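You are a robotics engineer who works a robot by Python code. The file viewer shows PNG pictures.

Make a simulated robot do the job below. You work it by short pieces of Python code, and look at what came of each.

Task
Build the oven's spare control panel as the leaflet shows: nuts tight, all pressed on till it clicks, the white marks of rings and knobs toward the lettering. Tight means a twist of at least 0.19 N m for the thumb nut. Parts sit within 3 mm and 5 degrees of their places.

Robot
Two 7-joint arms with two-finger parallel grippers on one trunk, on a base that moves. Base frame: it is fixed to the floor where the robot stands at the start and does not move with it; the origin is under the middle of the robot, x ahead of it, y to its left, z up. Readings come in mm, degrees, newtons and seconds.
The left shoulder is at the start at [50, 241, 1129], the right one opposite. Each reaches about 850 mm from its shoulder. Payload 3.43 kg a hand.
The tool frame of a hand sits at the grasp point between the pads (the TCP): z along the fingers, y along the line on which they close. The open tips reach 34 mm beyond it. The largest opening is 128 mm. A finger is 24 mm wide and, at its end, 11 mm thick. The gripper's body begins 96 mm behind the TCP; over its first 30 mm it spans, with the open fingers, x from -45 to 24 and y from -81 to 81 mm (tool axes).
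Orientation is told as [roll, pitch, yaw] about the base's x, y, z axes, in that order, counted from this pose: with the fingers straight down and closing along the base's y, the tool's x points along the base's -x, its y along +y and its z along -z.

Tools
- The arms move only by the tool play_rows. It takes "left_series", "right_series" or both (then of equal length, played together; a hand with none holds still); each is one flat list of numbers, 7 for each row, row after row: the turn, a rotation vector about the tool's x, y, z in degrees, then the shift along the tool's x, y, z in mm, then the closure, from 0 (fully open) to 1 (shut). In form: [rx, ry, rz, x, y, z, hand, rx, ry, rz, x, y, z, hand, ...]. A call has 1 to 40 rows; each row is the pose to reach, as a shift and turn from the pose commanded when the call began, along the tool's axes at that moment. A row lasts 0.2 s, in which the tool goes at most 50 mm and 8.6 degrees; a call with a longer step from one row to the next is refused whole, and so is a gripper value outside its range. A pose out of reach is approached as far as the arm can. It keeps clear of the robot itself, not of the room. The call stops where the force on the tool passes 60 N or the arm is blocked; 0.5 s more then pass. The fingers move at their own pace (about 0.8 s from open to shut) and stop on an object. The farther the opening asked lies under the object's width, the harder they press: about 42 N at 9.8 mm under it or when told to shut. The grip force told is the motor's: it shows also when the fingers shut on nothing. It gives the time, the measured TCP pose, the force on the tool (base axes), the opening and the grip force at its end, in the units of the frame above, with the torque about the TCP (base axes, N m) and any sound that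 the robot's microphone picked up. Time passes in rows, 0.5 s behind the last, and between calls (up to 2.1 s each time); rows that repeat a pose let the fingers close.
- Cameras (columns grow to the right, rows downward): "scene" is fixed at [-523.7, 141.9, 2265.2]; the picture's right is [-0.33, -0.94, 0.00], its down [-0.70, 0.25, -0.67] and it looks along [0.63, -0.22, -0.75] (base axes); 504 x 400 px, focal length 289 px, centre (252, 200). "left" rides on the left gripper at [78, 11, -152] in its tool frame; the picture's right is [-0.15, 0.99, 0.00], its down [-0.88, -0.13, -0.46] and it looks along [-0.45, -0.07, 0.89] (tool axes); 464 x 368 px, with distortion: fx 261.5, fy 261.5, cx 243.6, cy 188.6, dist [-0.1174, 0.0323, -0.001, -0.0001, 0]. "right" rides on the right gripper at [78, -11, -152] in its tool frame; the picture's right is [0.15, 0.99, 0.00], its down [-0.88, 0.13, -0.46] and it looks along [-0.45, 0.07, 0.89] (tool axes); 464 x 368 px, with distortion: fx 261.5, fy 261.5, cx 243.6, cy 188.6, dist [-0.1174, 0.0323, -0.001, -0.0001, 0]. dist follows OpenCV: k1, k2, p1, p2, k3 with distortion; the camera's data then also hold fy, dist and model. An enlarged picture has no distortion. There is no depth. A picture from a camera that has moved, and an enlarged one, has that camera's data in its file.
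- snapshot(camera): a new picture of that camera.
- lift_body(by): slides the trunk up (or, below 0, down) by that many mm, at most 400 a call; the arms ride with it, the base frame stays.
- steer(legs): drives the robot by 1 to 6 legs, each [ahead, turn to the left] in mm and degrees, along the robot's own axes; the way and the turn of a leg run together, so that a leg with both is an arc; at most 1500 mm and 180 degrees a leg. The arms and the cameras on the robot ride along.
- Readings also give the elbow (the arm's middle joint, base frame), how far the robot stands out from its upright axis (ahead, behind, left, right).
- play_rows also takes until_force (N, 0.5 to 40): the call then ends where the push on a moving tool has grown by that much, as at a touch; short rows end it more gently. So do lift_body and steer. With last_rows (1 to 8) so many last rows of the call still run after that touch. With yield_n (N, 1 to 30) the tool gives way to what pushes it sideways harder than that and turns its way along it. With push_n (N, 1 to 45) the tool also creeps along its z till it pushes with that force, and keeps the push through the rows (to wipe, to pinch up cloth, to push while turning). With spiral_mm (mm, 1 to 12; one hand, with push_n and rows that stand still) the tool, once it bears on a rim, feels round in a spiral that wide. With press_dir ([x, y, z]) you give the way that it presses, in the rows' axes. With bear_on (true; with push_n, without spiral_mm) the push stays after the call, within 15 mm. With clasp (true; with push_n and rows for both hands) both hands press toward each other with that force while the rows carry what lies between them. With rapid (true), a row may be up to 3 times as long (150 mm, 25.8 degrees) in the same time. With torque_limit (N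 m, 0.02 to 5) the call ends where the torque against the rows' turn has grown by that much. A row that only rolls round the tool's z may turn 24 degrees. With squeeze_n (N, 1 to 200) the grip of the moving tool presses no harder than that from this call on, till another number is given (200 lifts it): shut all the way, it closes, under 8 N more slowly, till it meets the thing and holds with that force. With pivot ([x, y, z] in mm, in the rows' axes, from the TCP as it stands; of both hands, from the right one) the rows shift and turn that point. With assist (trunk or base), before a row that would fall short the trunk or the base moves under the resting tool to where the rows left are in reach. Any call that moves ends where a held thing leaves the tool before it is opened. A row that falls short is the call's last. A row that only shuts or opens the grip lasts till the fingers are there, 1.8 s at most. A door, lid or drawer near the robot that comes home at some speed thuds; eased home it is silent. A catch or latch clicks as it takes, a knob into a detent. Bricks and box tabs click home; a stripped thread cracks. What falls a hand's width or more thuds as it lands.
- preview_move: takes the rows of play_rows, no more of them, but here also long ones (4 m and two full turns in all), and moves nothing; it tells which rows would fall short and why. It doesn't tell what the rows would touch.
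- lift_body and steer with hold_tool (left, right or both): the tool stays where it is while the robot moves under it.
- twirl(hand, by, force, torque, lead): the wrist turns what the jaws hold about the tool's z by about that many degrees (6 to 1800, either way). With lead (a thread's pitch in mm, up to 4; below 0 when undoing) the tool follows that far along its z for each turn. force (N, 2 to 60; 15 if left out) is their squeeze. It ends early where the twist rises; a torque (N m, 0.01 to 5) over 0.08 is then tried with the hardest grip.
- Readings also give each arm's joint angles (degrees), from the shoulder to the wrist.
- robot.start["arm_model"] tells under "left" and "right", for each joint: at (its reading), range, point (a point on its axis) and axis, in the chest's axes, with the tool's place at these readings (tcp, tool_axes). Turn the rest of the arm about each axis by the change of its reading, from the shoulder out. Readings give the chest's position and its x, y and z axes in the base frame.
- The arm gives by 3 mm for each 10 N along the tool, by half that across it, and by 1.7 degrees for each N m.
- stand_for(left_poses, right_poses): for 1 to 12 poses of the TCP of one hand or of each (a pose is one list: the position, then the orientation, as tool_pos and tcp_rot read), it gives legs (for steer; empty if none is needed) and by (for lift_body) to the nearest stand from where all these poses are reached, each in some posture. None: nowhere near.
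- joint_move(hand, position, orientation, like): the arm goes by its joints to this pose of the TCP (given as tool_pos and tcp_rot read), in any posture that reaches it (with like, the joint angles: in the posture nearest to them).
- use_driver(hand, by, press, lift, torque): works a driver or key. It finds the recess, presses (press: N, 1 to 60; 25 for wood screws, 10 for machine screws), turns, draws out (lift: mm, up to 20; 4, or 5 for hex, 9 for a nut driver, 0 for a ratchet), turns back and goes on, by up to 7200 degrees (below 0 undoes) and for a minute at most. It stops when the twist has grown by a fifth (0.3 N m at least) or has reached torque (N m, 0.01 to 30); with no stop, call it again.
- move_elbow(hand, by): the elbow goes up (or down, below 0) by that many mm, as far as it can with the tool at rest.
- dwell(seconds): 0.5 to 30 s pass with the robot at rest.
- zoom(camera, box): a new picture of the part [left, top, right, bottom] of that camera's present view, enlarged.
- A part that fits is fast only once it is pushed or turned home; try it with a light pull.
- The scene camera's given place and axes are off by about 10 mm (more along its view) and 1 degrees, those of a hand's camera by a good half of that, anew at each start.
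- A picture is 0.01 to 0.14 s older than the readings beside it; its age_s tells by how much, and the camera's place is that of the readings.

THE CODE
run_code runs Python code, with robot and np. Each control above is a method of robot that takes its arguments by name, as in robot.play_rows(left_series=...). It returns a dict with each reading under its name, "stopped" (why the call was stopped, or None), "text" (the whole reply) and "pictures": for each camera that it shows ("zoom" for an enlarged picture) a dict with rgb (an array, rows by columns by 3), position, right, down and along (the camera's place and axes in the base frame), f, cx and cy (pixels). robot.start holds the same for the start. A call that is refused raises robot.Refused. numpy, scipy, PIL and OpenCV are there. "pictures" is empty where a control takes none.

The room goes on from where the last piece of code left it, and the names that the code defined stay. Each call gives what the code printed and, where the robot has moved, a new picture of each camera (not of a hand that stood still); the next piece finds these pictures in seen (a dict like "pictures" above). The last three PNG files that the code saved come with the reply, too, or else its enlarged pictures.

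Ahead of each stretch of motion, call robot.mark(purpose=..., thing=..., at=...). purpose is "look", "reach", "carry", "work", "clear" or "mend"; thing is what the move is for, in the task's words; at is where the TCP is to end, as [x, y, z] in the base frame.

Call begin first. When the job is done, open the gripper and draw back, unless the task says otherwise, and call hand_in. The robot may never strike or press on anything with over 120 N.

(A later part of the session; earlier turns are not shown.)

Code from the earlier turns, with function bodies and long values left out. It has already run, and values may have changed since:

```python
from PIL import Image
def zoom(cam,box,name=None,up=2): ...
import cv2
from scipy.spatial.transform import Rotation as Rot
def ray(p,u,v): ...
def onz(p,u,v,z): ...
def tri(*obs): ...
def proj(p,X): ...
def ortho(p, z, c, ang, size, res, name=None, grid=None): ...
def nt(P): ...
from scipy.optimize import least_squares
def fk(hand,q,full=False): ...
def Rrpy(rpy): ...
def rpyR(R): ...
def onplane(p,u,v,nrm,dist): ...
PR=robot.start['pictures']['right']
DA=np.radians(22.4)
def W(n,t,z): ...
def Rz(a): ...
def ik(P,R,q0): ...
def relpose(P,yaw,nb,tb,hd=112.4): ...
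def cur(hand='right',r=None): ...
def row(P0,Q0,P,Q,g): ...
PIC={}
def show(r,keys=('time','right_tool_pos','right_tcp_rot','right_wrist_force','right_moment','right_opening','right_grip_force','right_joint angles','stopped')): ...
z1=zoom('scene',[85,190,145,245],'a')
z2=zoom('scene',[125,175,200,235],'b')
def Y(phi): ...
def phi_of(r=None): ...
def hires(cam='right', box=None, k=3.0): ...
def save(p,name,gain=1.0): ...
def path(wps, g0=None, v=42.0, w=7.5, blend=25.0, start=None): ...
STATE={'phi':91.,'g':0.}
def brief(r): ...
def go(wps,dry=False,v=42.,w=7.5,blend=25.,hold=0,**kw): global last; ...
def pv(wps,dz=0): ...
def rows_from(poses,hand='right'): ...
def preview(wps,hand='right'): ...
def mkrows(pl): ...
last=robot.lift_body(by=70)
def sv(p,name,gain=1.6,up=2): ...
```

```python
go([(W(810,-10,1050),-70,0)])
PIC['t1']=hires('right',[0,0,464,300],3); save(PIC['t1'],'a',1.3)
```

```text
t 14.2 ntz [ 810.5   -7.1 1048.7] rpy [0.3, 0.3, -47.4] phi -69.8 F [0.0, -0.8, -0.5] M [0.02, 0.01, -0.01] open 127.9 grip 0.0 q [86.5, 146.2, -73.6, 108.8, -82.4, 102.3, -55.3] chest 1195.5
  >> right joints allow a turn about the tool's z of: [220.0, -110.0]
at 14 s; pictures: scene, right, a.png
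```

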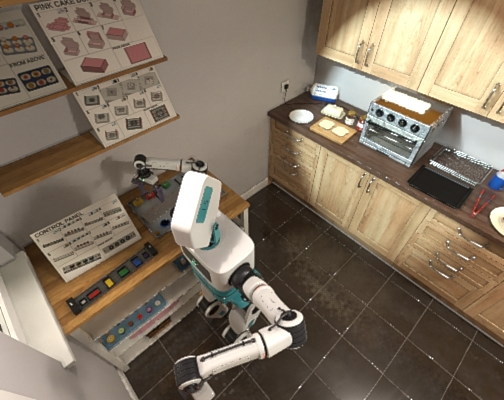

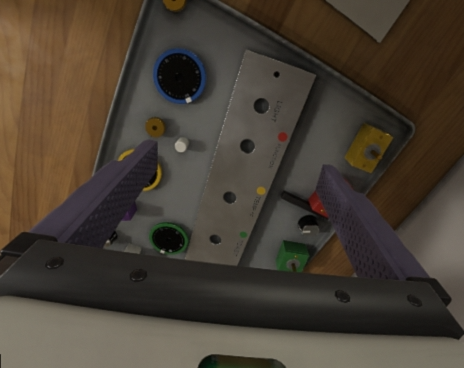

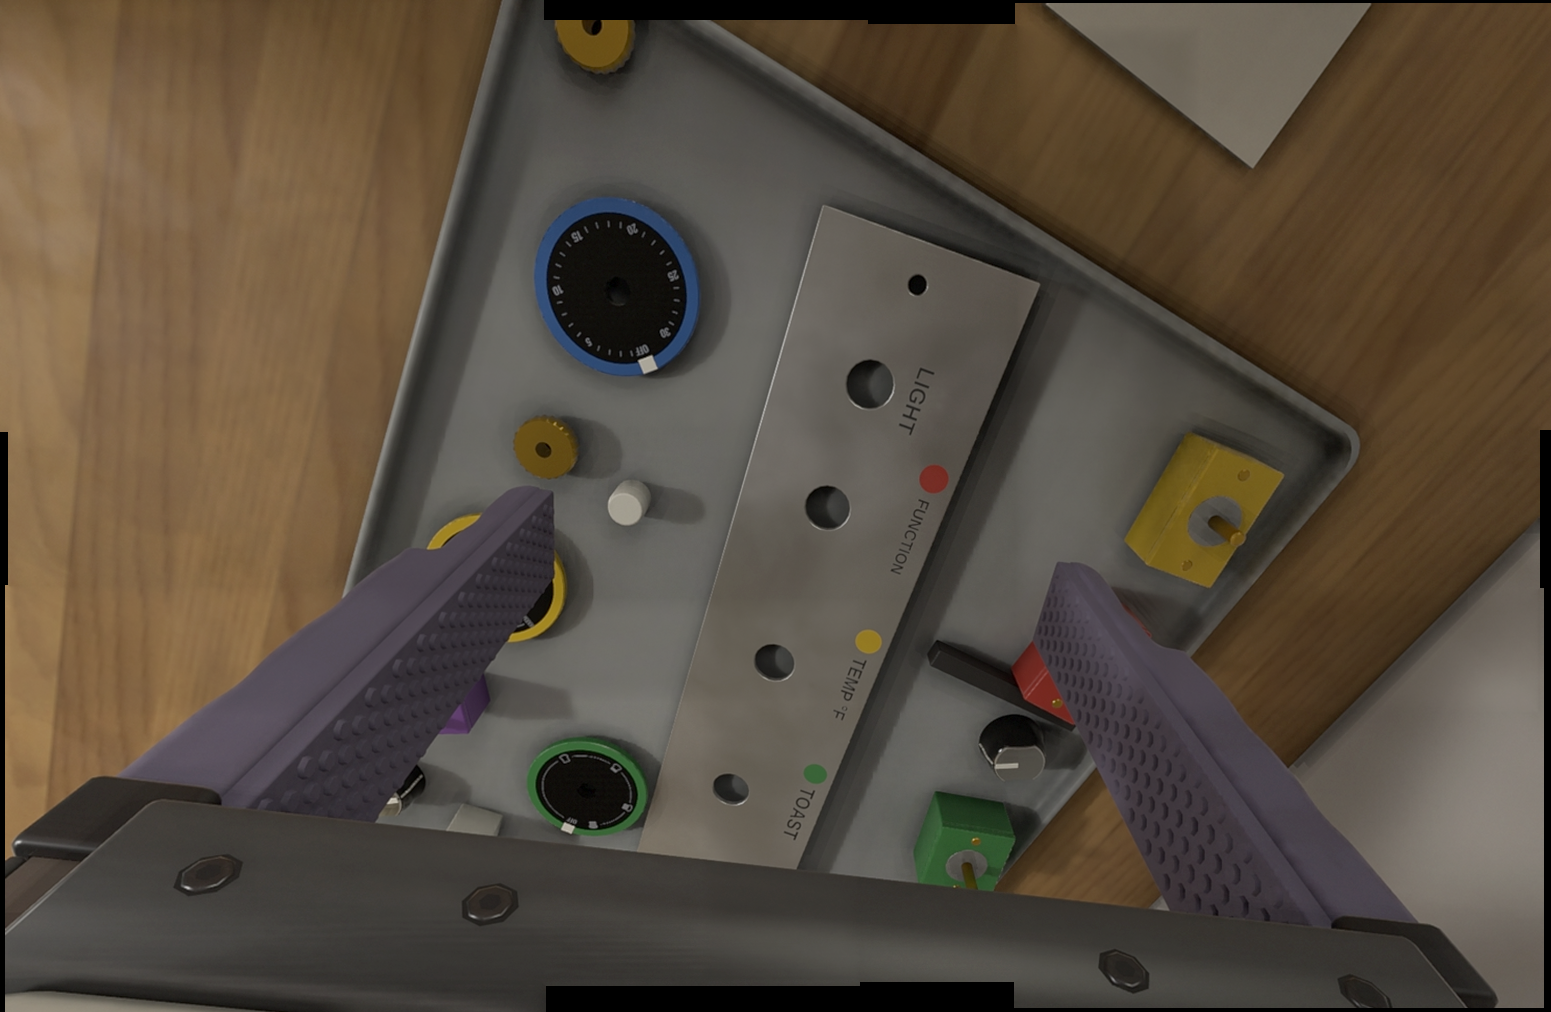

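```python
t1=PIC['t1']; c1=PIC['c1']
PIC['t1h']=hires('right',[140,0,400,280],6)
for k,(a_,b_) in {'yshaft base':((1216,524),(170,338)),'ytip':((1238,540),(162,312)),'ycorner':((1284,474),(106,361)),'plateA':((823,205),(355,645)),'plateB':((1040,283),(222,543)),'platehole':((918,284),(312,575)),'light':((870,384),(388,524)),'toast':((731,789),(738,246)),'gshaft':((967,866),(540,110)),'knob3':((1019,763),(441,197))}.items():
    X,e=tri((t1,*a_),(z2,b_[0]/2,b_[1]/2)); print(k,nt(X),e)
for k,(u,v) in {'yellow':(170,338),'red':(330,258),'green':(540,110)}.items(): print(k,nt(onz(z2,u/2,v/2,882)))
print(nt(onz(t1,1216,524,882)),nt(onz(t1,967,866,882)))
print('nut',*tri((t1,594,26),(c1,126,528)))
```

```text
yshaft base [987.   51.7 869.3] [5.7 5.7]
ytip [991.1  50.4 883.3] [4.8 4.8]
ycorner [1005.3   81.7  857.8] [4.1 4.1]
plateA [772.6  75.3 857.1] [3.8 3.8]
plateB [861.4  93.1 862.4] [4.4 4.4]
platehole [819.2  70.1 860.2] [4.6 4.6]
light [820.9  28.9 863.8] [5.1 5.1]
toast [ 857.7 -182.1  873.4] [2. 2.]
gshaft [ 972.8 -146.1  905.4] [1.3 1.3]
knob3 [963.  -84.1 896.7] [3.8 3.8]
yellow [977.4  59.1 882. ]
red [973.7 -23.8 882. ]
green [ 995.4 -153.3  882. ]
[976.1  47.1 882. ] [ 990.  -163.8  882. ]
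nut [596.8 332.4 872.2] [0.5 0.5]
at 14 s; pictures: 285_zoom.png, 286_zoom.png, 287_zoom.png
```

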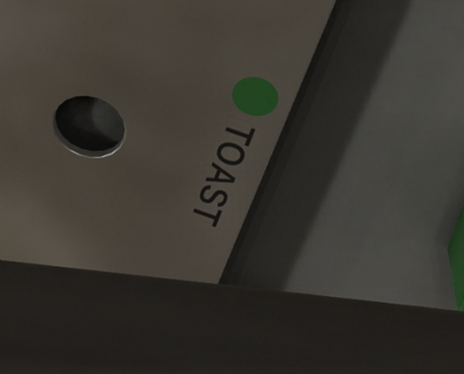

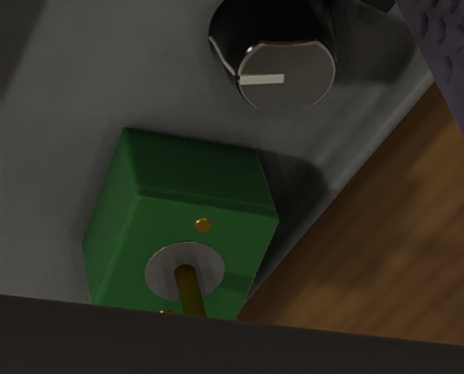

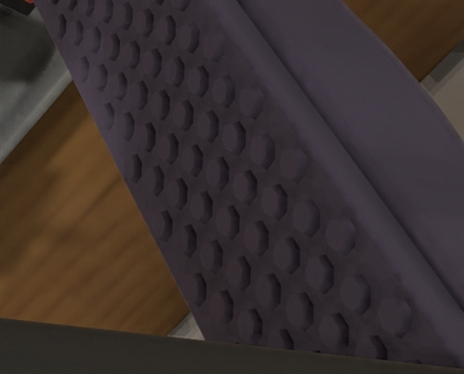

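```python
go([(W(971,-35,975),-88,0.45)])
PIC['r1']=hires('right',[0,0,464,300],3); save(PIC['r1'],'a',1.3)
```

```text
t 16.1 ntz [970.7 -37.9 977.9] rpy [0.2, -0.2, -65.3] phi -87.7 F [0.2, -0.6, -0.7] M [0.01, -0.02, 0.03] open 70.5 grip 0.0 q [89.2, 127.0, -87.2, 63.7, -90.7, 92.2, -64.3] chest 1199.3
  >> right joints allow a turn about the tool's z of: [230.0, -100.0]
at 16 s; pictures: scene, right, a.png
```

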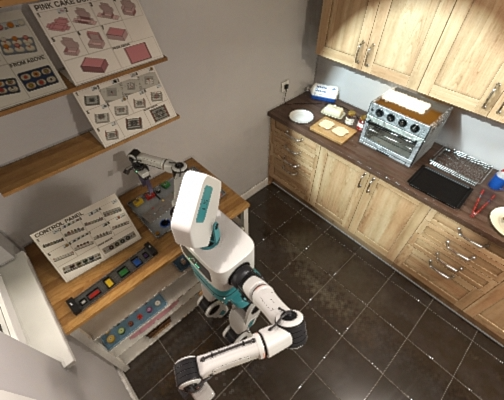

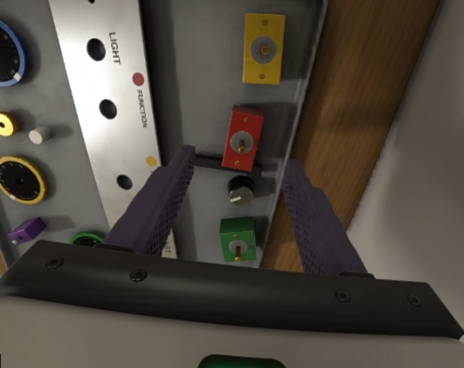

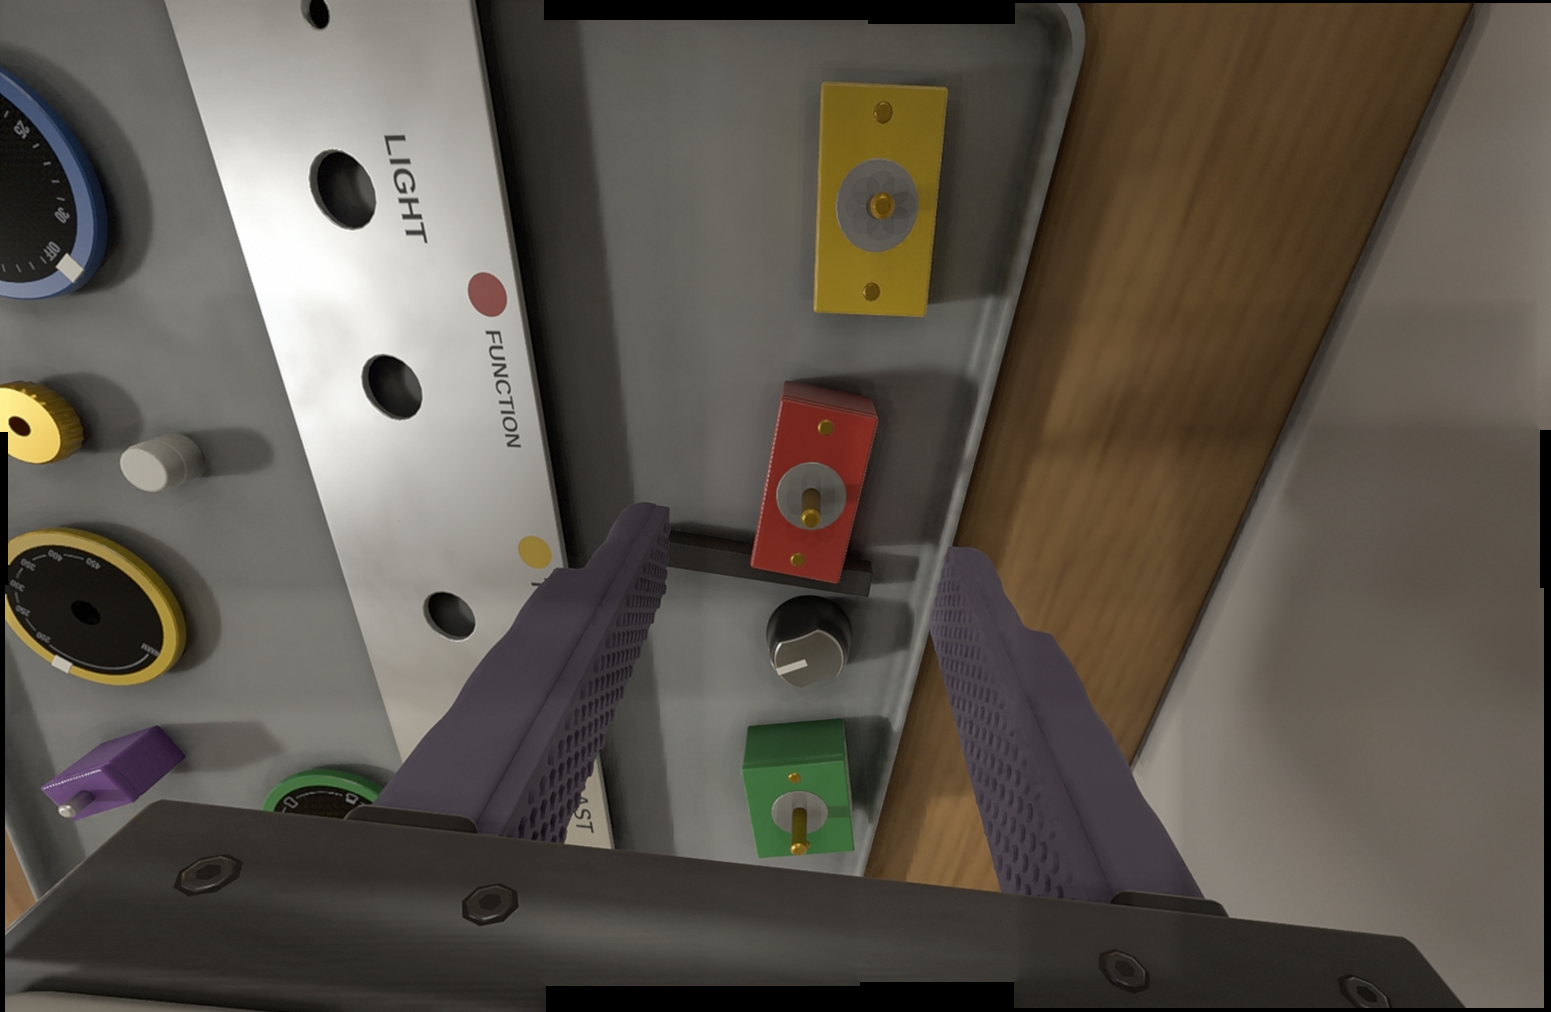

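```python
PIC['r1h']=hires('right',[60,0,330,270],6)
CAL=np.zeros(6)   # camera-frame shift (mm) and turn (deg)
def camR(p):
    M=np.c_[p['right'],p['down'],p['along']]; U,_,Vt=np.linalg.svd(M); return U@Vt
def cal(p,c=None,e=None):
    c=CAL if c is None else c
    R=camR(p); o=np.array(p['position'],float)+R@c[:3]; R=R@Rot.from_rotvec(np.radians(c[3:6])).as_matrix()
    if e is not None:
        o=o+e[:3]; R=Rot.from_rotvec(np.radians(e[3:])).as_matrix()@R
    q=dict(p); q.update(position=o,right=R[:,0],down=R[:,1],along=R[:,2]); return q
def orthoNT(p,z,n0,n1,t0,t1,res):
    # image: up = +n, left = +t
    nn=n1-(np.arange(int((n1-n0)*res))+0.5)/res; tt=t1-(np.arange(int((t1-t0)*res))+0.5)/res
    TT,NN=np.meshgrid(tt,nn)
    X=np.stack([NN*np.cos(DA)-TT*np.sin(DA),NN*np.sin(DA)+TT*np.cos(DA),np.full_like(NN,z)],-1)
    q=proj(p,X.reshape(-1,3)).reshape(NN.shape+(2,)).astype(np.float32)
    front=((X-np.array(p['position']))@np.array(p['along']))>0
    q[~front]=-1
    return cv2.remap(p['rgb'],q[...,0],q[...,1],cv2.INTER_CUBIC),q
sift=cv2.SIFT_create(contrastThreshold=0.015)
clahe=cv2.createCLAHE(3.0,(8,8))
def feats(p,z=865,box=(450,1130,-480,700),res=2.5):
    im,q=orthoNT(cal(p),z,*box,res)
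    g=cv2.cvtColor(im,cv2.COLOR_RGB2GRAY); m=cv2.erode((g>0).astype(np.uint8),np.ones((15,15),np.uint8))
    g=(255*(g/255.)**0.6).astype(np.uint8)
    kp,de=sift.detectAndCompute(g,m)
    xy=np.array([k.pt for k in kp])-0.25
    from scipy.ndimage import map_coordinates as mc
    uv=np.c_[mc(q[...,0],xy[:,::-1].T,order=1),mc(q[...,1],xy[:,::-1].T,order=1)]
    return dict(xy=xy/res,uv=uv,de=de,ang=np.array([k.angle for k in kp]),sz=np.array([k.size for k in kp])/res)
FE={}
def matches(a,b,maxd=22):
    for k in (a,b):
        if k not in FE: FE[k]=feats(PIC[k])
    A,B=FE[a],FE[b]
    D=np.linalg.norm(A['xy'][:,None]-B['xy'][None],axis=2)
    S=np.sqrt(np.maximum(0,(A['de']**2).sum(1)[:,None]+(B['de']**2).sum(1)[None]-2*A['de']@B['de'].T))
    ok=(D<maxd)&(np.abs((A['ang'][:,None]-B['ang'][None]+180)%360-180)<15)&(np.abs(np.log(A['sz'][:,None]/B['sz'][None]))<0.25)&(A['sz'][:,None]<14)
    S=np.where(ok,S,1e4); out=[]
    for i in range(len(S)):
        j=np.argsort(S[i])[:2]
        if S[i,j[0]]<230 and S[i,j[0]]<0.75*S[i,j[1]] and np.argmin(S[:,j[0]])==i: out.append((A['uv'][i],B['uv'][j[0]]))
    return out
names=['s_ra','s_rb','s_rc','d0','c1','t1','r1']
MT={}
for i,a_ in enumerate(names):
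    for b_ in names[i+1:]:
        if a_[0]=='s' and b_[0]=='s': continue
        m=matches(a_,b_); 
        if len(m)>2:
            MT[a_,b_]=m
            R_=[tri((PIC[a_],*x),(PIC[b_],*y)) for x,y in m]
            print(a_,b_,len(m),'res',np.median([r[1][0] for r in R_]).round(2),'z',np.percentile([r[0][2] for r in R_],[10,50,90]))
Image.new('RGB',(8,8)).save('a.png')
```

```text
s_ra t1 4 res 0.24 z [856.5 861.6 864.3]
s_rb c1 11 res 2.31 z [855.4 861.7 875.5]
d0 c1 19 res 0.94 z [859.4 871.3 876.1]
c1 t1 13 res 0.56 z [867.1 867.8 870.1]
c1 r1 8 res 0.18 z [866.3 868.1 868.4]
t1 r1 83 res 0.52 z [864.2 870.6 873. ]
at 16 s; pictures: a.png
```

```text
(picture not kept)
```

```python
def crop(p,u,v,half=60,up=4,gain=1.4,marks=()):
    x0,y0=int(round(u))-half,int(round(v))-half
    M=np.array([[1/up,0,x0],[0,1/up,y0]])
    im=cv2.warpAffine(p['rgb'],M,(2*half*up,2*half*up),flags=cv2.INTER_CUBIC|cv2.WARP_INVERSE_MAP)
    im=(255*(im/255.)**(1/gain)).astype(np.uint8).copy()
    for a,b in marks: cv2.drawMarker(im,(int(round((a-x0)*up)),int(round((b-y0)*up))),(0,255,255),cv2.MARKER_CROSS,9,1)
    cv2.putText(im,'%d,%d /%d'%(x0,y0,up),(3,14),0,0.5,(255,255,255),1)
    return im
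def toolpt(p,v):
    P,Q=p['tcp']; return P+Q@np.array(v,float)
f0=PIC['fing0']; r1h=PIC['r1h']; r1=PIC['r1']
ims=[]
for p,op in ((f0,127.9),(r1h,70.5)):
    rowi=[]
    for s in (-1,1):
        q=proj(p,[toolpt(p,[x,s*op/2,34]) for x in (10,-10)]); print(q)
        rowi.append(crop(p,*q.mean(0),half=125,up=2,gain=1.8,marks=q))
    ims.append(np.hstack(rowi))
save(np.vstack(ims),'a')
```

```text
[[390.3 112.6]
 [389.7 261.8]]
[[1401.7  257. ]
 [1357.6  393.9]]
[[ 950.9 1010.9]
 [ 940.3 1158.1]]
[[1510.8 1089.1]
 [1476.  1229.7]]
at 16 s; pictures: a.png
```

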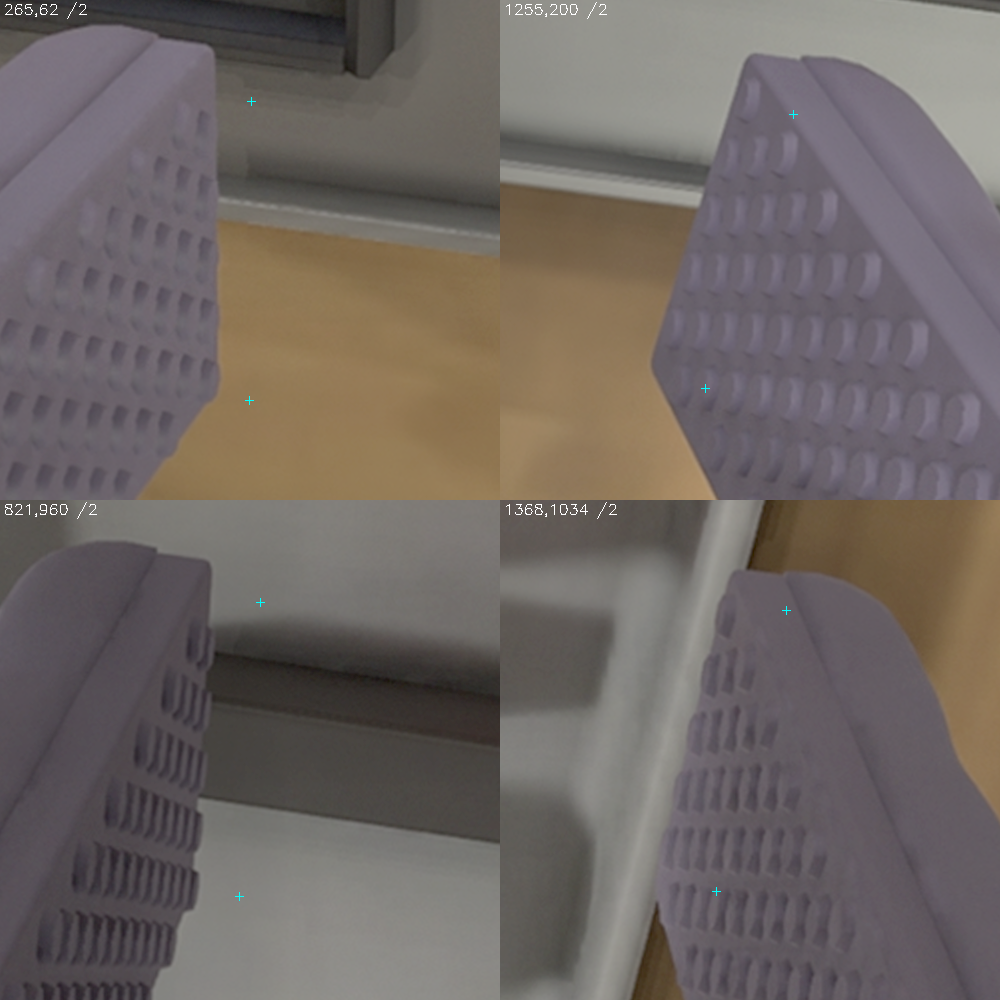

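```python
FING=[('fing0',127.9,-1,1,(371.5,84.5)),('fing0',127.9,-1,-1,(374.5,258)),('fing0',127.9,1,1,(1379.5,226.5)),('fing0',127.9,1,-1,(1330.5,383)),('r1h',70.5,-1,1,(926.5,990)),('r1h',70.5,1,1,(1485.5,1069))]
VIEW=lambda k: 's' if k.startswith('s_') else k[:2] if k[:2] in ('c1','t1','r1') else k
MAN=[]  # manual tracks: list of [(name,u,v),...]
MAN+=[[('s_rb',641/2,368/2),('c1a',84/2,381/2)],[('s_rb',565/2,440/2),('c1a',110/2,562/2)],[('s_rb',648/2,420/2),('c1a',268/2,582/2)],[('s_rb',568/2,256/2),('c1a',23/2,103/2)],[('s_rb',863/2,251/2),('c1a',779/2,476/2)],[('s_rb',873/2,163/2),('c1a',781/2,277/2)]]
def rays(p,uv):
    d=np.c_[(uv[:,0]-p['cx'])/p['f'],(uv[:,1]-p['cy'])/p['f'],np.ones(len(uv))]@camR(p).T
    return d/np.linalg.norm(d,axis=1)[:,None]
def ba(sp=0.4,sr=0.08,verbose=True):
    prs={}
    for k,m in MT.items(): prs[k]=[np.array([x for x,y in m]),np.array([y for x,y in m])]
    for tr in MAN:
        for i in range(len(tr)-1):
            k=(tr[i][0],tr[i+1][0]); a_=np.array([tr[i][1:]]);b_=np.array([tr[i+1][1:]])
            prs[k]=[np.r_[prs[k][0],a_],np.r_[prs[k][1],b_]] if k in prs else [a_,b_]
    vs=sorted({VIEW(n) for k in prs for n in k})
    def f(x,rep=False):
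        c=x[:6]; E={v:x[9+6*i:15+6*i] for i,v in enumerate(vs)}; out=[]
        C={n:cal(PIC[n],c,E[VIEW(n)]) for n in {n for k in prs for n in k}}
        for (a_,b_),(ua,ub) in prs.items():
            da,db=rays(C[a_],ua),rays(C[b_],ub); nn=np.cross(da,db); nn/=np.linalg.norm(nn,axis=1)[:,None]
            r=nn@(C[b_]['position']-C[a_]['position']); out.append(r/0.3)
            if rep: print(a_,b_,len(r),'med abs %.2f'%np.median(np.abs(r)))
        fr=[]
        for n,op,s,sx,uv in FING:
            p=PIC[n]; fr.append((proj(cal(p,c),toolpt(p,[sx*x[6],s*(op/2+x[7]),x[8]]))[0]-uv)/(p['f']/1569*2.0))
        if rep: print('fingers',np.array(fr).ravel())
        pri=np.r_[c[:3]/4,c[3:]/0.4,(x[6]-11)/1.5,x[7]/0.7,(x[8]-34)/1.0]
        for v in vs:
            k=3 if v in('s',) else 1
            pri=np.r_[pri,E[v][:3]/sp/k,E[v][3:]/sr]
        o=np.concatenate(out); o=np.sign(o)*np.sqrt(4*np.log1p(o*o/4))
        return np.r_[o,np.ravel(fr),pri]
    s=least_squares(f,np.r_[CAL,11,0,34,np.zeros(6*len(vs))])
    sd=np.sqrt(np.diag(np.linalg.inv(s.jac.T@s.jac)))
    if verbose:
        f(s.x,True)
    with np.printoptions(precision=2):
        print('cal',s.x[:9],'\nsd ',sd[:9])
        if verbose:
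            for i,v in enumerate(vs): print(v,s.x[9+6*i:15+6*i])
    return s.x[:6],{v:s.x[9+6*i:15+6*i] for i,v in enumerate(vs)}
CAL,EV=ba()
```

```text
s_ra t1 4 med abs 0.52
s_rb c1 11 med abs 6.99
d0 c1 19 med abs 1.10
c1 t1 13 med abs 0.23
c1 r1 8 med abs 0.07
t1 r1 83 med abs 0.07
s_rb c1a 6 med abs 0.46
fingers [-0.2  2.5 -0.8 -0.6 -0.9  2.  -0.6  0.5  1.2 -1.5  1.6 -2.7]
cal [ 3.51 -1.19 -3.25 -0.96 -0.18  0.14 11.41  0.35 34.12] 
sd  [0.31 0.67 1.37 0.14 0.08 0.06 0.14 0.3  0.97]
c1 [ 0.18 -0.03  0.22  0.02 -0.1  -0.01]
d0 [ 0.03 -0.03 -0.09 -0.03  0.01 -0.04]
r1 [-0.09 -0.01 -0.15  0.04  0.01 -0.01]
s [-0.77 -0.73  0.98 -0.04  0.01  0.11]
t1 [-0.03  0.15 -0.09  0.01 -0.   -0.06]
at 16 s; pictures: none, as the robot has not moved
```

```python
del MT['s_rb','c1']
def mount(p,tcp=None):
    P,Q=tcp or p['tcp']; return Q.T@(np.array(p['position'])-P),Q.T@camR(p)
ms=[mount(PIC[k]) for k in ('d0','c1','c1h','fing0','t1','t1h','r1','r1h')]+[mount(PR,cur('right',robot.start))]
with np.printoptions(precision=2):
    for o,R in ms: print(o,np.degrees(Rot.from_matrix(ms[0][1].T@R).as_rotvec()))
```

```text
[  76.43  -11.8  -151.74] [0. 0. 0.]
[  77.45  -11.49 -151.37] [-0.02  0.21 -0.04]
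[  77.45  -11.49 -151.37] [-0.02  0.21 -0.04]
[  77.45  -11.49 -151.37] [-0.02  0.21 -0.04]
[  76.73  -11.03 -151.16] [-0.12  0.12 -0.07]
[  76.73  -11.03 -151.16] [-0.12  0.12 -0.07]
[  76.36  -11.33 -151.01] [-0.06  0.03  0.13]
[  76.36  -11.33 -151.01] [-0.06  0.03  0.13]
[  76.5    -9.57 -151.03] [-0.06  0.04  0.02]
at 16 s; pictures: none, as the robot has not moved
```

```python
MR=Rot.from_matrix(np.array([ms[i][1] for i in (0,1,4,6,8)])).mean().as_matrix(); MO=np.array([77.2,-11.0,-151.5])
def tcp_of(p):
    Q=camR(p)@MR.T; return np.array(p['position'])-Q@MO,Q
def toolpt(p,v):
    P,Q=tcp_of(p); return P+Q@np.array(v,float)
CAL,EV=ba()
print(last['pictures'].keys())
t1h=PIC['t1h']
def pts(obs):
    X,e=tri(*[(cal(PIC[n]),u,v) for n,u,v in obs]); return nt(X),e
for k,o in {'y tip':[('t1',1238,540),('r1',882,203)],'y rivet1':[('t1',1244,475),('r1',883,111)],'y rivet2':[('t1',1187,565),('r1',871,291)],'y c1':[('t1',1284,474),('r1',947,88)],'y c2':[('t1',1210,587),('r1',925,317)],'y c3':[('t1',1220,444),('r1',821,83)],'y c4':[('t1',1147,563),('r1',813,312)],
 'g rivet':[('t1',976,841),('r1',794,777)],'g bottom1':[('t1',936,792),('r1',747,726)],'g bottom2':[('t1',1003,801),('r1',843,719)],'g top1':[('t1',1014,840),('r1',847,760)],'r rivet':[('t1',1057,703),('r1',797,560)],'knob':[('t1',1019,763),('r1',808,657)],
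 'light':[('t1',870,384),('r1',342,189)],'func':[('t1',827,507),('r1',392,387)],'temp':[('t1',774,662),('r1',449,615)],'reddot':[('t1',934,479),('r1',487,294)],'ydot':[('t1',868,641),('r1',534,552)],'nut':[('t1',543,450),('r1',19,426)],'cap':[('t1',626,505),('r1',143,467)],'bmark':[('t1',648,364),('r1',70,268)]}.items(): print(k,*pts(o))
im,_=orthoNT(cal(r1h),884,930,1030,-190,100,5); save(im,'a',1.4)
```

```text
s_ra t1 4 med abs 0.52
d0 c1 19 med abs 1.10
c1 t1 13 med abs 0.23
c1 r1 8 med abs 0.09
t1 r1 83 med abs 0.07
s_rb c1a 6 med abs 0.52
fingers [ 0.3  0.5 -0.2 -0.4  0.2 -0.1 -0.1  0.5  0.1  0.1 -0.1 -0.3]
cal [ 3.22 -1.27 -3.51 -0.93 -0.13  0.11 11.72  0.46 34.16] 
sd  [0.32 0.68 1.38 0.14 0.08 0.06 0.14 0.31 0.97]
c1 [ 0.12 -0.05  0.22 -0.   -0.1   0.01]
d0 [ 0.02 -0.02 -0.08 -0.03  0.02 -0.03]
r1 [-0.08  0.02 -0.14  0.05  0.01 -0.  ]
s [-0.49 -0.54  0.82 -0.02  0.    0.07]
t1 [-0.01  0.11 -0.1  -0.   -0.   -0.06]
dict_keys([])
y tip [973.8  46.6 914. ] [0.2 0.2]
y rivet1 [971.1  67.4 892.6] [0.1 0.1]
y rivet2 [977.1  25.9 892.9] [0.2 0.2]
y c1 [986.1  75.4 891.1] [0.2 0.2]
y c2 [993.9  22.3 891.4] [0.5 0.5]
y c3 [954.7  71.5 890.9] [1. 1.]
y c4 [962.3  17.9 891.6] [0.6 0.6]
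g rivet [ 984.8 -145.7  893.3] [0.2 0.2]
g bottom1 [ 964.5 -145.3  865.8] [0. 0.]
g bottom2 [1002.9 -136.1  862.3] [0.8 0.8]
g top1 [1003.8 -137.2  890.1] [0.4 0.4]
r rivet [970.7 -57.4 892.9] [0.4 0.4]
knob [981.7 -99.  882.9] [0.1 0.1]
light [823.3  23.1 871.5] [0.1 0.1]
func [833.4 -31.3 870.9] [0.2 0.2]
temp [ 848.7 -112.   871.4] [0. 0.]
reddot [866.1   3.2 877.4] [0.1 0.1]
ydot [881.1 -77.8 877.3] [0.2 0.2]
nut [715.9 -65.  875.3] [0. 0.]
cap [755.8 -69.6 879.4] [0.5 0.5]
bmark [740.6 -13.2 871. ] [0.2 0.2]
at 16 s; pictures: a.png
```

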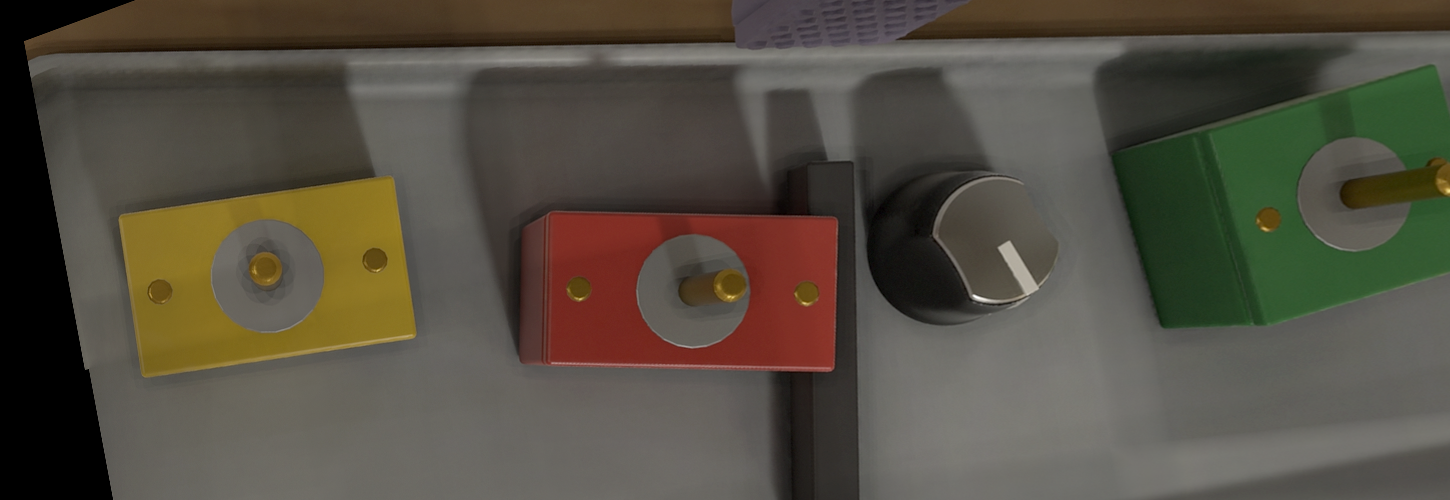

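```python
def o2z(p,px,z0,box,res,z):
    # pixel of an orthoNT picture made at z0 -> point at height z (n,t,z)
    n=box[1]-(px[1]+0.5)/res; t=box[3]-(px[0]+0.5)/res; X=W(n,t,z0); o=np.array(p['position'])
    return nt(o+(X-o)*(z-o[2])/(z0-o[2]))
def rect(C):
    C=np.array(C)[:,:2]; c=C.mean(0); e1=(C[1]-C[0]+C[2]-C[3])/2; e2=(C[3]-C[0]+C[2]-C[1])/2
    a1=np.degrees(np.arctan2(e1[1],e1[0])); a2=np.degrees(np.arctan2(e2[1],e2[0]))
    with np.printoptions(precision=2): print('centre',c,'len1 %.1f ang %.1f  len2 %.1f ang %.1f'%(np.linalg.norm(e1),a1,np.linalg.norm(e2),a2))
    return c
bx=(930,1030,-190,100); p=cal(r1h)
rect([o2z(p,q,884,bx,5,891.3) for q in [(552,211),(838,217),(835,371),(549,365)]])
rect([o2z(p,q,884,bx,5,891.3) for q in [(119,214),(394,176),(416,338),(142,377)]])
for k,o in {'studtip':[('s_rb',641/2,368/2),('c1a',84/2,381/2)],'post1':[('s_rb',565/2,440/2),('c1a',110/2,562/2)],'post2':[('s_rb',648/2,420/2),('c1a',268/2,582/2)],'post3':[('s_rb',568/2,256/2),('c1a',23/2,103/2)],'bluepad':[('s_rb',863/2,251/2),('c1a',779/2,476/2)],'bluepad2':[('s_rb',873/2,163/2),('c1a',781/2,277/2)],
 'sockrim':[('s_rb',906/2,272/2),('c1a',796/2,527/2)],'sockrim2':[('s_rb',779/2,306/2),('c1a',593/2,502/2)],
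 'ypad1':[('d0',33,431),('c1',884,522)],'ypad2':[('d0',118,436),('c1',902,420)],'ypad3':[('d0',131,482),('c1',956,427)],'rpad':[('d0',103,556),('c1',1038,519)],'rpad2':[('d0',162,633),('c1',1156,481)],'lpost':[('d0',59,733),('c1',1256,649)],'rrim':[('d0',71,549),('c1',1028,539)]}.items(): print(k,*pts(o))
im,_=orthoNT(cal(PIC['c1h']),863,510,670,130,640,3); save(im,'a',1.6)
```

```text
centre [971.31 -36.42] len1 55.5 ang -91.2  len2 29.9 ang 178.9
centre [974.17  46.21] len1 53.8 ang -82.0  len2 31.8 ang -172.1
studtip [606.7 161.2 911.7] [0.1 0.1]
post1 [650.7 151.1 894.4] [0.4 0.4]
post2 [648.8 181.2 893.4] [0.8 0.8]
post3 [565.1 143.9 894.3] [0.7 0.7]
bluepad [613.5 273.6 863.7] [1.1 1.1]
bluepad2 [572.9 269.6 863.7] [2.3 2.3]
sockrim [619.3 280.9 874.1] [0.3 0.3]
sockrim2 [624.1 238.3 873.5] [0.5 0.5]
ypad1 [604.  411.  863.4] [0.4 0.4]
ypad2 [556.9 405.2 867.1] [0.8 0.8]
ypad3 [553.7 428.5 870.2] [0.2 0.2]
rpad [586.5 480.3 862.6] [0.1 0.1]
rpad2 [555.4 520.4 872.7] [0.2 0.2]
lpost [613.6 587.7 893.9] [0.3 0.3]
rrim [593.9 474.3 872.7] [1. 1.]
at 16 s; pictures: a.png
```

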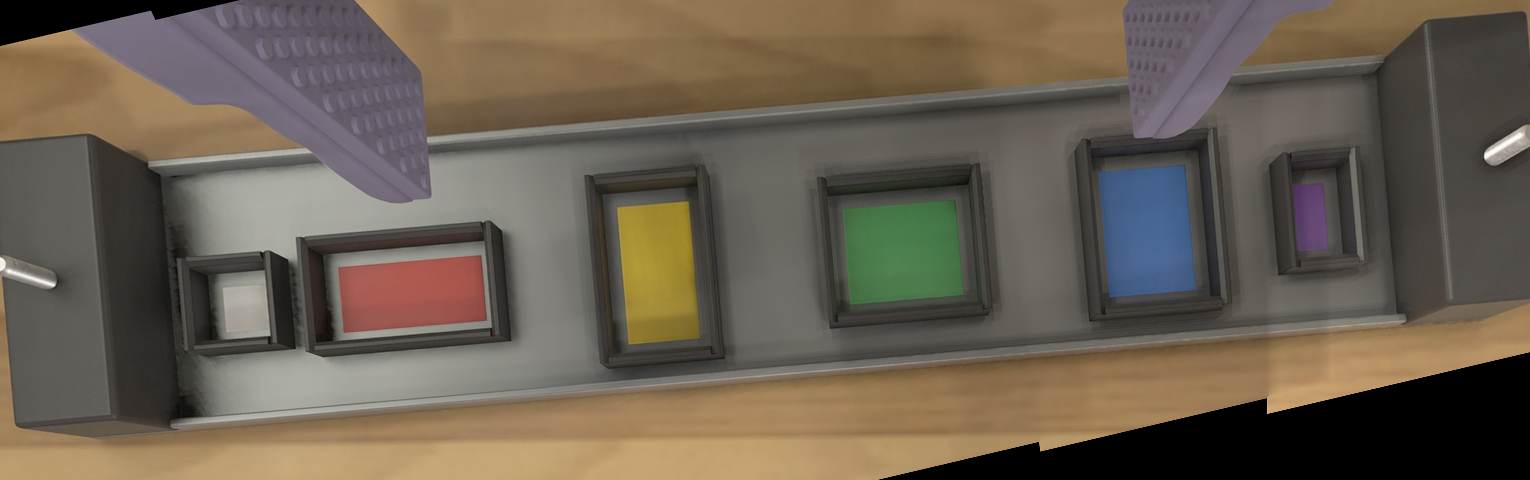

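```python
def snap(): return robot.snapshot(camera='right')['pictures']['right']
_cur=cur
def cur(hand='right',r=None):
    if hand=='right' and r is None: return tcp_of(snap())
    return _cur(hand,r)
def phi_of(r=None):
    return (rpyR(cur('right',r)[1])[2]-22.4+180)%360-180
def here():
    P,Q=cur(); e=rpyR(Q)
    with np.printoptions(precision=2): print('   cam-tcp',nt(P),'tilt',e[:2],'phi %.2f'%((e[2]-22.4+180)%360-180))
    return nt(P)
def G(op): return float(np.clip(1-op/128.,0,1))
def grip(op=0,n=1,**kw):
    global last
    last=robot.play_rows(right_series=[0,0,0,0,0,0,G(op)]*n,**kw); STATE['g']=G(op); brief(last); return last
# socket centres from the coloured pads
hsv=cv2.cvtColor(im,cv2.COLOR_RGB2HSV)
SOCK={}
for k,(x,y) in {'red':(412,293),'yellow':(658,272),'green':(903,252),'blue':(1147,231)}.items():
    h=int(hsv[y,x,0]); m=((np.abs((hsv[...,0].astype(int)-h+90)%180-90)<8)&(hsv[...,1]>0.75*hsv[y,x,1])).astype(np.uint8)
    _,lab=cv2.connectedComponents(m); ys,xs=np.where(lab==lab[y,x]); (cx,cy),wh,an=cv2.minAreaRect(np.c_[xs,ys].astype(np.float32))
    SOCK[k]=np.array([670-(cy+.5)/3,640-(cx+.5)/3]); print(k,SOCK[k],np.array(wh)/3,an)
here()
robot.mark(purpose='reach',thing='red block',at=W(971.3,-36.4,910.5).tolist())
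go([(W(971.3,-36.4,950),-91.1,G(52)),(W(971.3,-36.4,910.5),-91.1,G(52))],v=25); here()
PIC['r2']=hires('right',[130,60,360,280],3); save(PIC['r2'],'a',1.3)
```

```text
red [572.  502.5] [21.8 47.7] 85.03025817871094
yellow [579.1 420.3] [46. 24.] 85.2363510131836
green [585.9 339. ] [32.  37.8] 85.10090637207031
blue [593.  257.6] [41.8 28.9] 85.03025817871094
   cam-tcp [970.29 -38.77 977.42] tilt [ 0.21 -0.21] phi -87.83
t 17.4 ntz [973.  -33.2 909.8] rpy [-0.2, -0.2, -68.6] phi -91.0 F [-0.8, 0.8, -0.8] M [0.03, -0.01, 0.02] open 52.1 grip 0.1 q [96.1, 125.7, -99.7, 61.8, -91.0, 84.4, -61.2] chest 1197.4
  >> right joints allow a turn about the tool's z of: [230.0, -110.0]
   cam-tcp [971.98 -32.47 910.13] tilt [-0.14 -0.11] phi -91.22
at 17 s; pictures: scene, right, a.png
```

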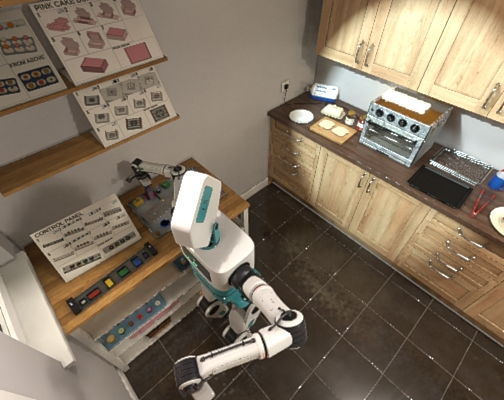

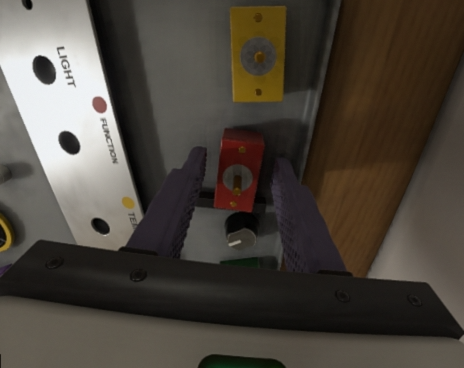

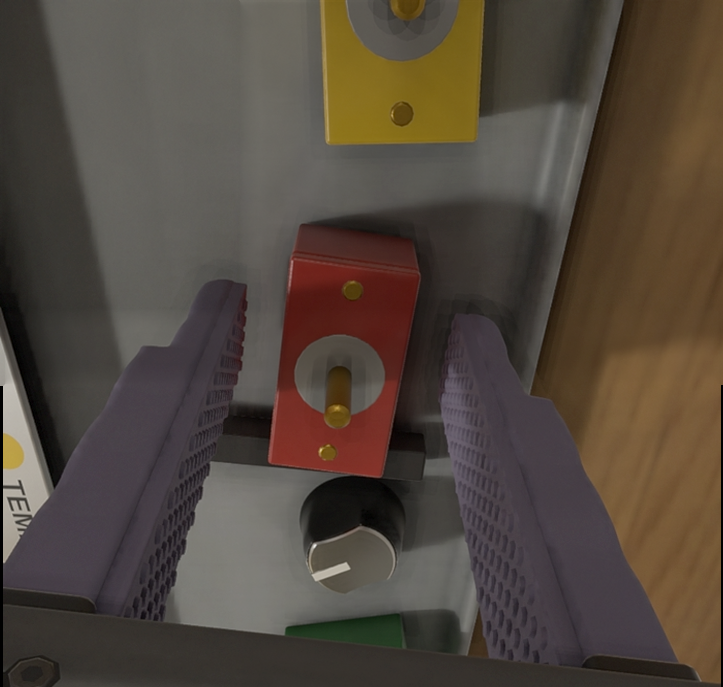

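```python
print(last['chest position'],last['chest axes'],last['robot x, y, heading'])
grip(15); here()
print(last['chest position'],last['chest axes'],last['robot x, y, heading'])
PIC['r3']=hires('right',[190,110,290,220],6); save(PIC['r3'],'a',1.3)
```

```text
[197.4, 27.5, 1197.4] [[-0.4009, 0.9161, 0.0], [-0.9161, -0.4009, 0.0001], [0.0001, 0.0001, 1.0]] [199.4, 26.4, 113.9]
t 18.2 ntz [973.  -33.2 909.8] rpy [-0.1, -0.2, -68.6] phi -91.0 F [-0.1, -0.3, 0.3] M [0.04, -0.02, 0.06] open 29.4 grip 42.5 q [96.1, 125.7, -99.7, 61.8, -91.0, 84.3, -61.2] chest 1197.5
  >> right_mean force: [0.12, 0.03, 0.07]
  >> right joints allow a turn about the tool's z of: [230.0, -110.0]
   cam-tcp [972.03 -32.45 910.15] tilt [-0.09 -0.12] phi -91.20
[197.3, 27.4, 1197.5] [[-0.4009, 0.9161, 0.0], [-0.9161, -0.4009, 0.0], [0.0, 0.0, 1.0]] [199.4, 26.4, 113.9]
at 18 s; pictures: scene, right, a.png
```

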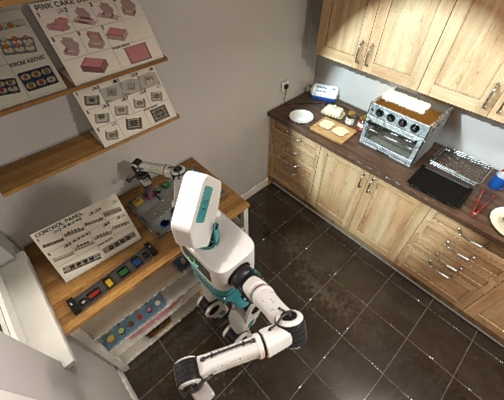

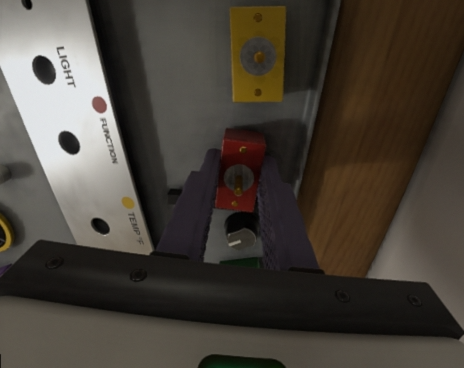

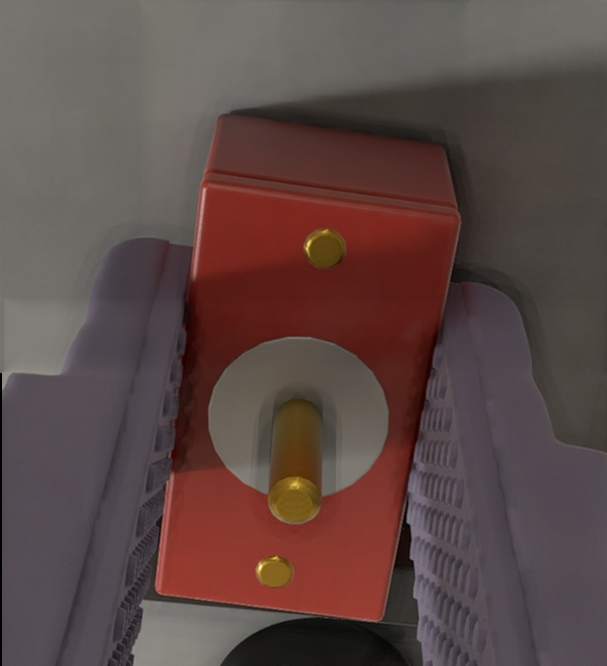

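```python
def intool(p,X): 
    P,Q=tcp_of(p); return Q.T@(np.array(X)-P)
def ontool(p,u,v,zt):
    # pixel -> point on the plane z=zt of the tool frame
    P,Q=tcp_of(p); o,d=ray(cal(p),u,v); o=Q.T@(o-P); d=Q.T@d; return o+d*(zt-o[2])/d[2]
p=PIC['r3']; zt=910.15-891.3
hc=rect([ontool(p,*q,zt) for q in [(201,182),(461,213),(384,623),(156,592)]])
print('disc',ontool(p,298,417,zt-0.5),'tip',ontool(p,294,499,zt-22.7))
print('stand back',nt(onz(cal(t1),1253,168,862)),nt(onz(cal(t1),1046,5,862)))
for (u,v) in [(503,46),(790,535)]:
    print(nt(onplane(z1,u/2,v/2,np.array([-np.sin(DA),np.cos(DA),0]),175)))
print(nt(onz(cal(c1),1112,793,862)),nt(onz(cal(c1),500,662,862)),nt(onz(cal(PIC['s_rb']),526/2,510/2,862)))
```

```text
centre [-2.5   0.05] len1 29.9 ang 89.7  len2 55.9 ang 179.8
disc [-2.3 -0.1 18.4] tip [-1.6 -0.2 -3.8]
stand back [911.  158.1 862. ] [813.9 160.3 862. ]
[ 844.8  175.  1137.3]
[753.6 175.  928.9]
[728.1 577.7 862. ] [720.9 242.3 862. ] [719.5 162.5 862. ]
at 18 s; pictures: none, as the robot has not moved
```

```python
def cur(hand='right',r=None):
    if hand=='right' and r is None:
        P1,Q1=tcp_of(snap()); P2,Q2=_cur('right',last)
        return (P1+P2)/2,Rot.from_matrix(np.array([Q1,Q2])).mean().as_matrix()
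    return _cur(hand,r)
def tcp_for(nt_xy,phi,off,z):
    # TCP place so that the held part's centre (tool x,y = off) stands over nt_xy
    P=W(nt_xy[0],nt_xy[1],z); return P-Y(phi)@np.array([off[0],off[1],0])
ph=-85.3
Pt=tcp_for(SOCK['red'],ph,hc,940)
robot.mark(purpose='carry',thing='red block',at=tcp_for(SOCK['red'],ph,hc,910).tolist())
go([(W(972,-33,975),-91,G(15)),(W(770,70,980),-89,G(15)),(W(655,230,980),-87,G(15)),(Pt+[0,0,35],ph,G(15)),(Pt,ph,G(15))]); here()
PIC['c2']=hires('right',[90,0,390,280],4); save(PIC['c2'],'a',1.3)
```

```text
t 23.0 ntz [571.4 505.1 937.8] rpy [-0.3, 0.1, -63.2] phi -85.6 F [0.2, 0.1, -0.3] M [-0.02, -0.02, 0.0] open 29.4 grip 41.5 q [85.2, 51.6, -86.6, 70.9, -92.4, 88.6, 15.9] chest 1198.1
  >> right joints allow a turn about the tool's z of: [150.0, -180.0]
   cam-tcp [572.09 505.38 938.3 ] tilt [-0.31  0.03] phi -85.63
at 23 s; pictures: scene, right, a.png
```

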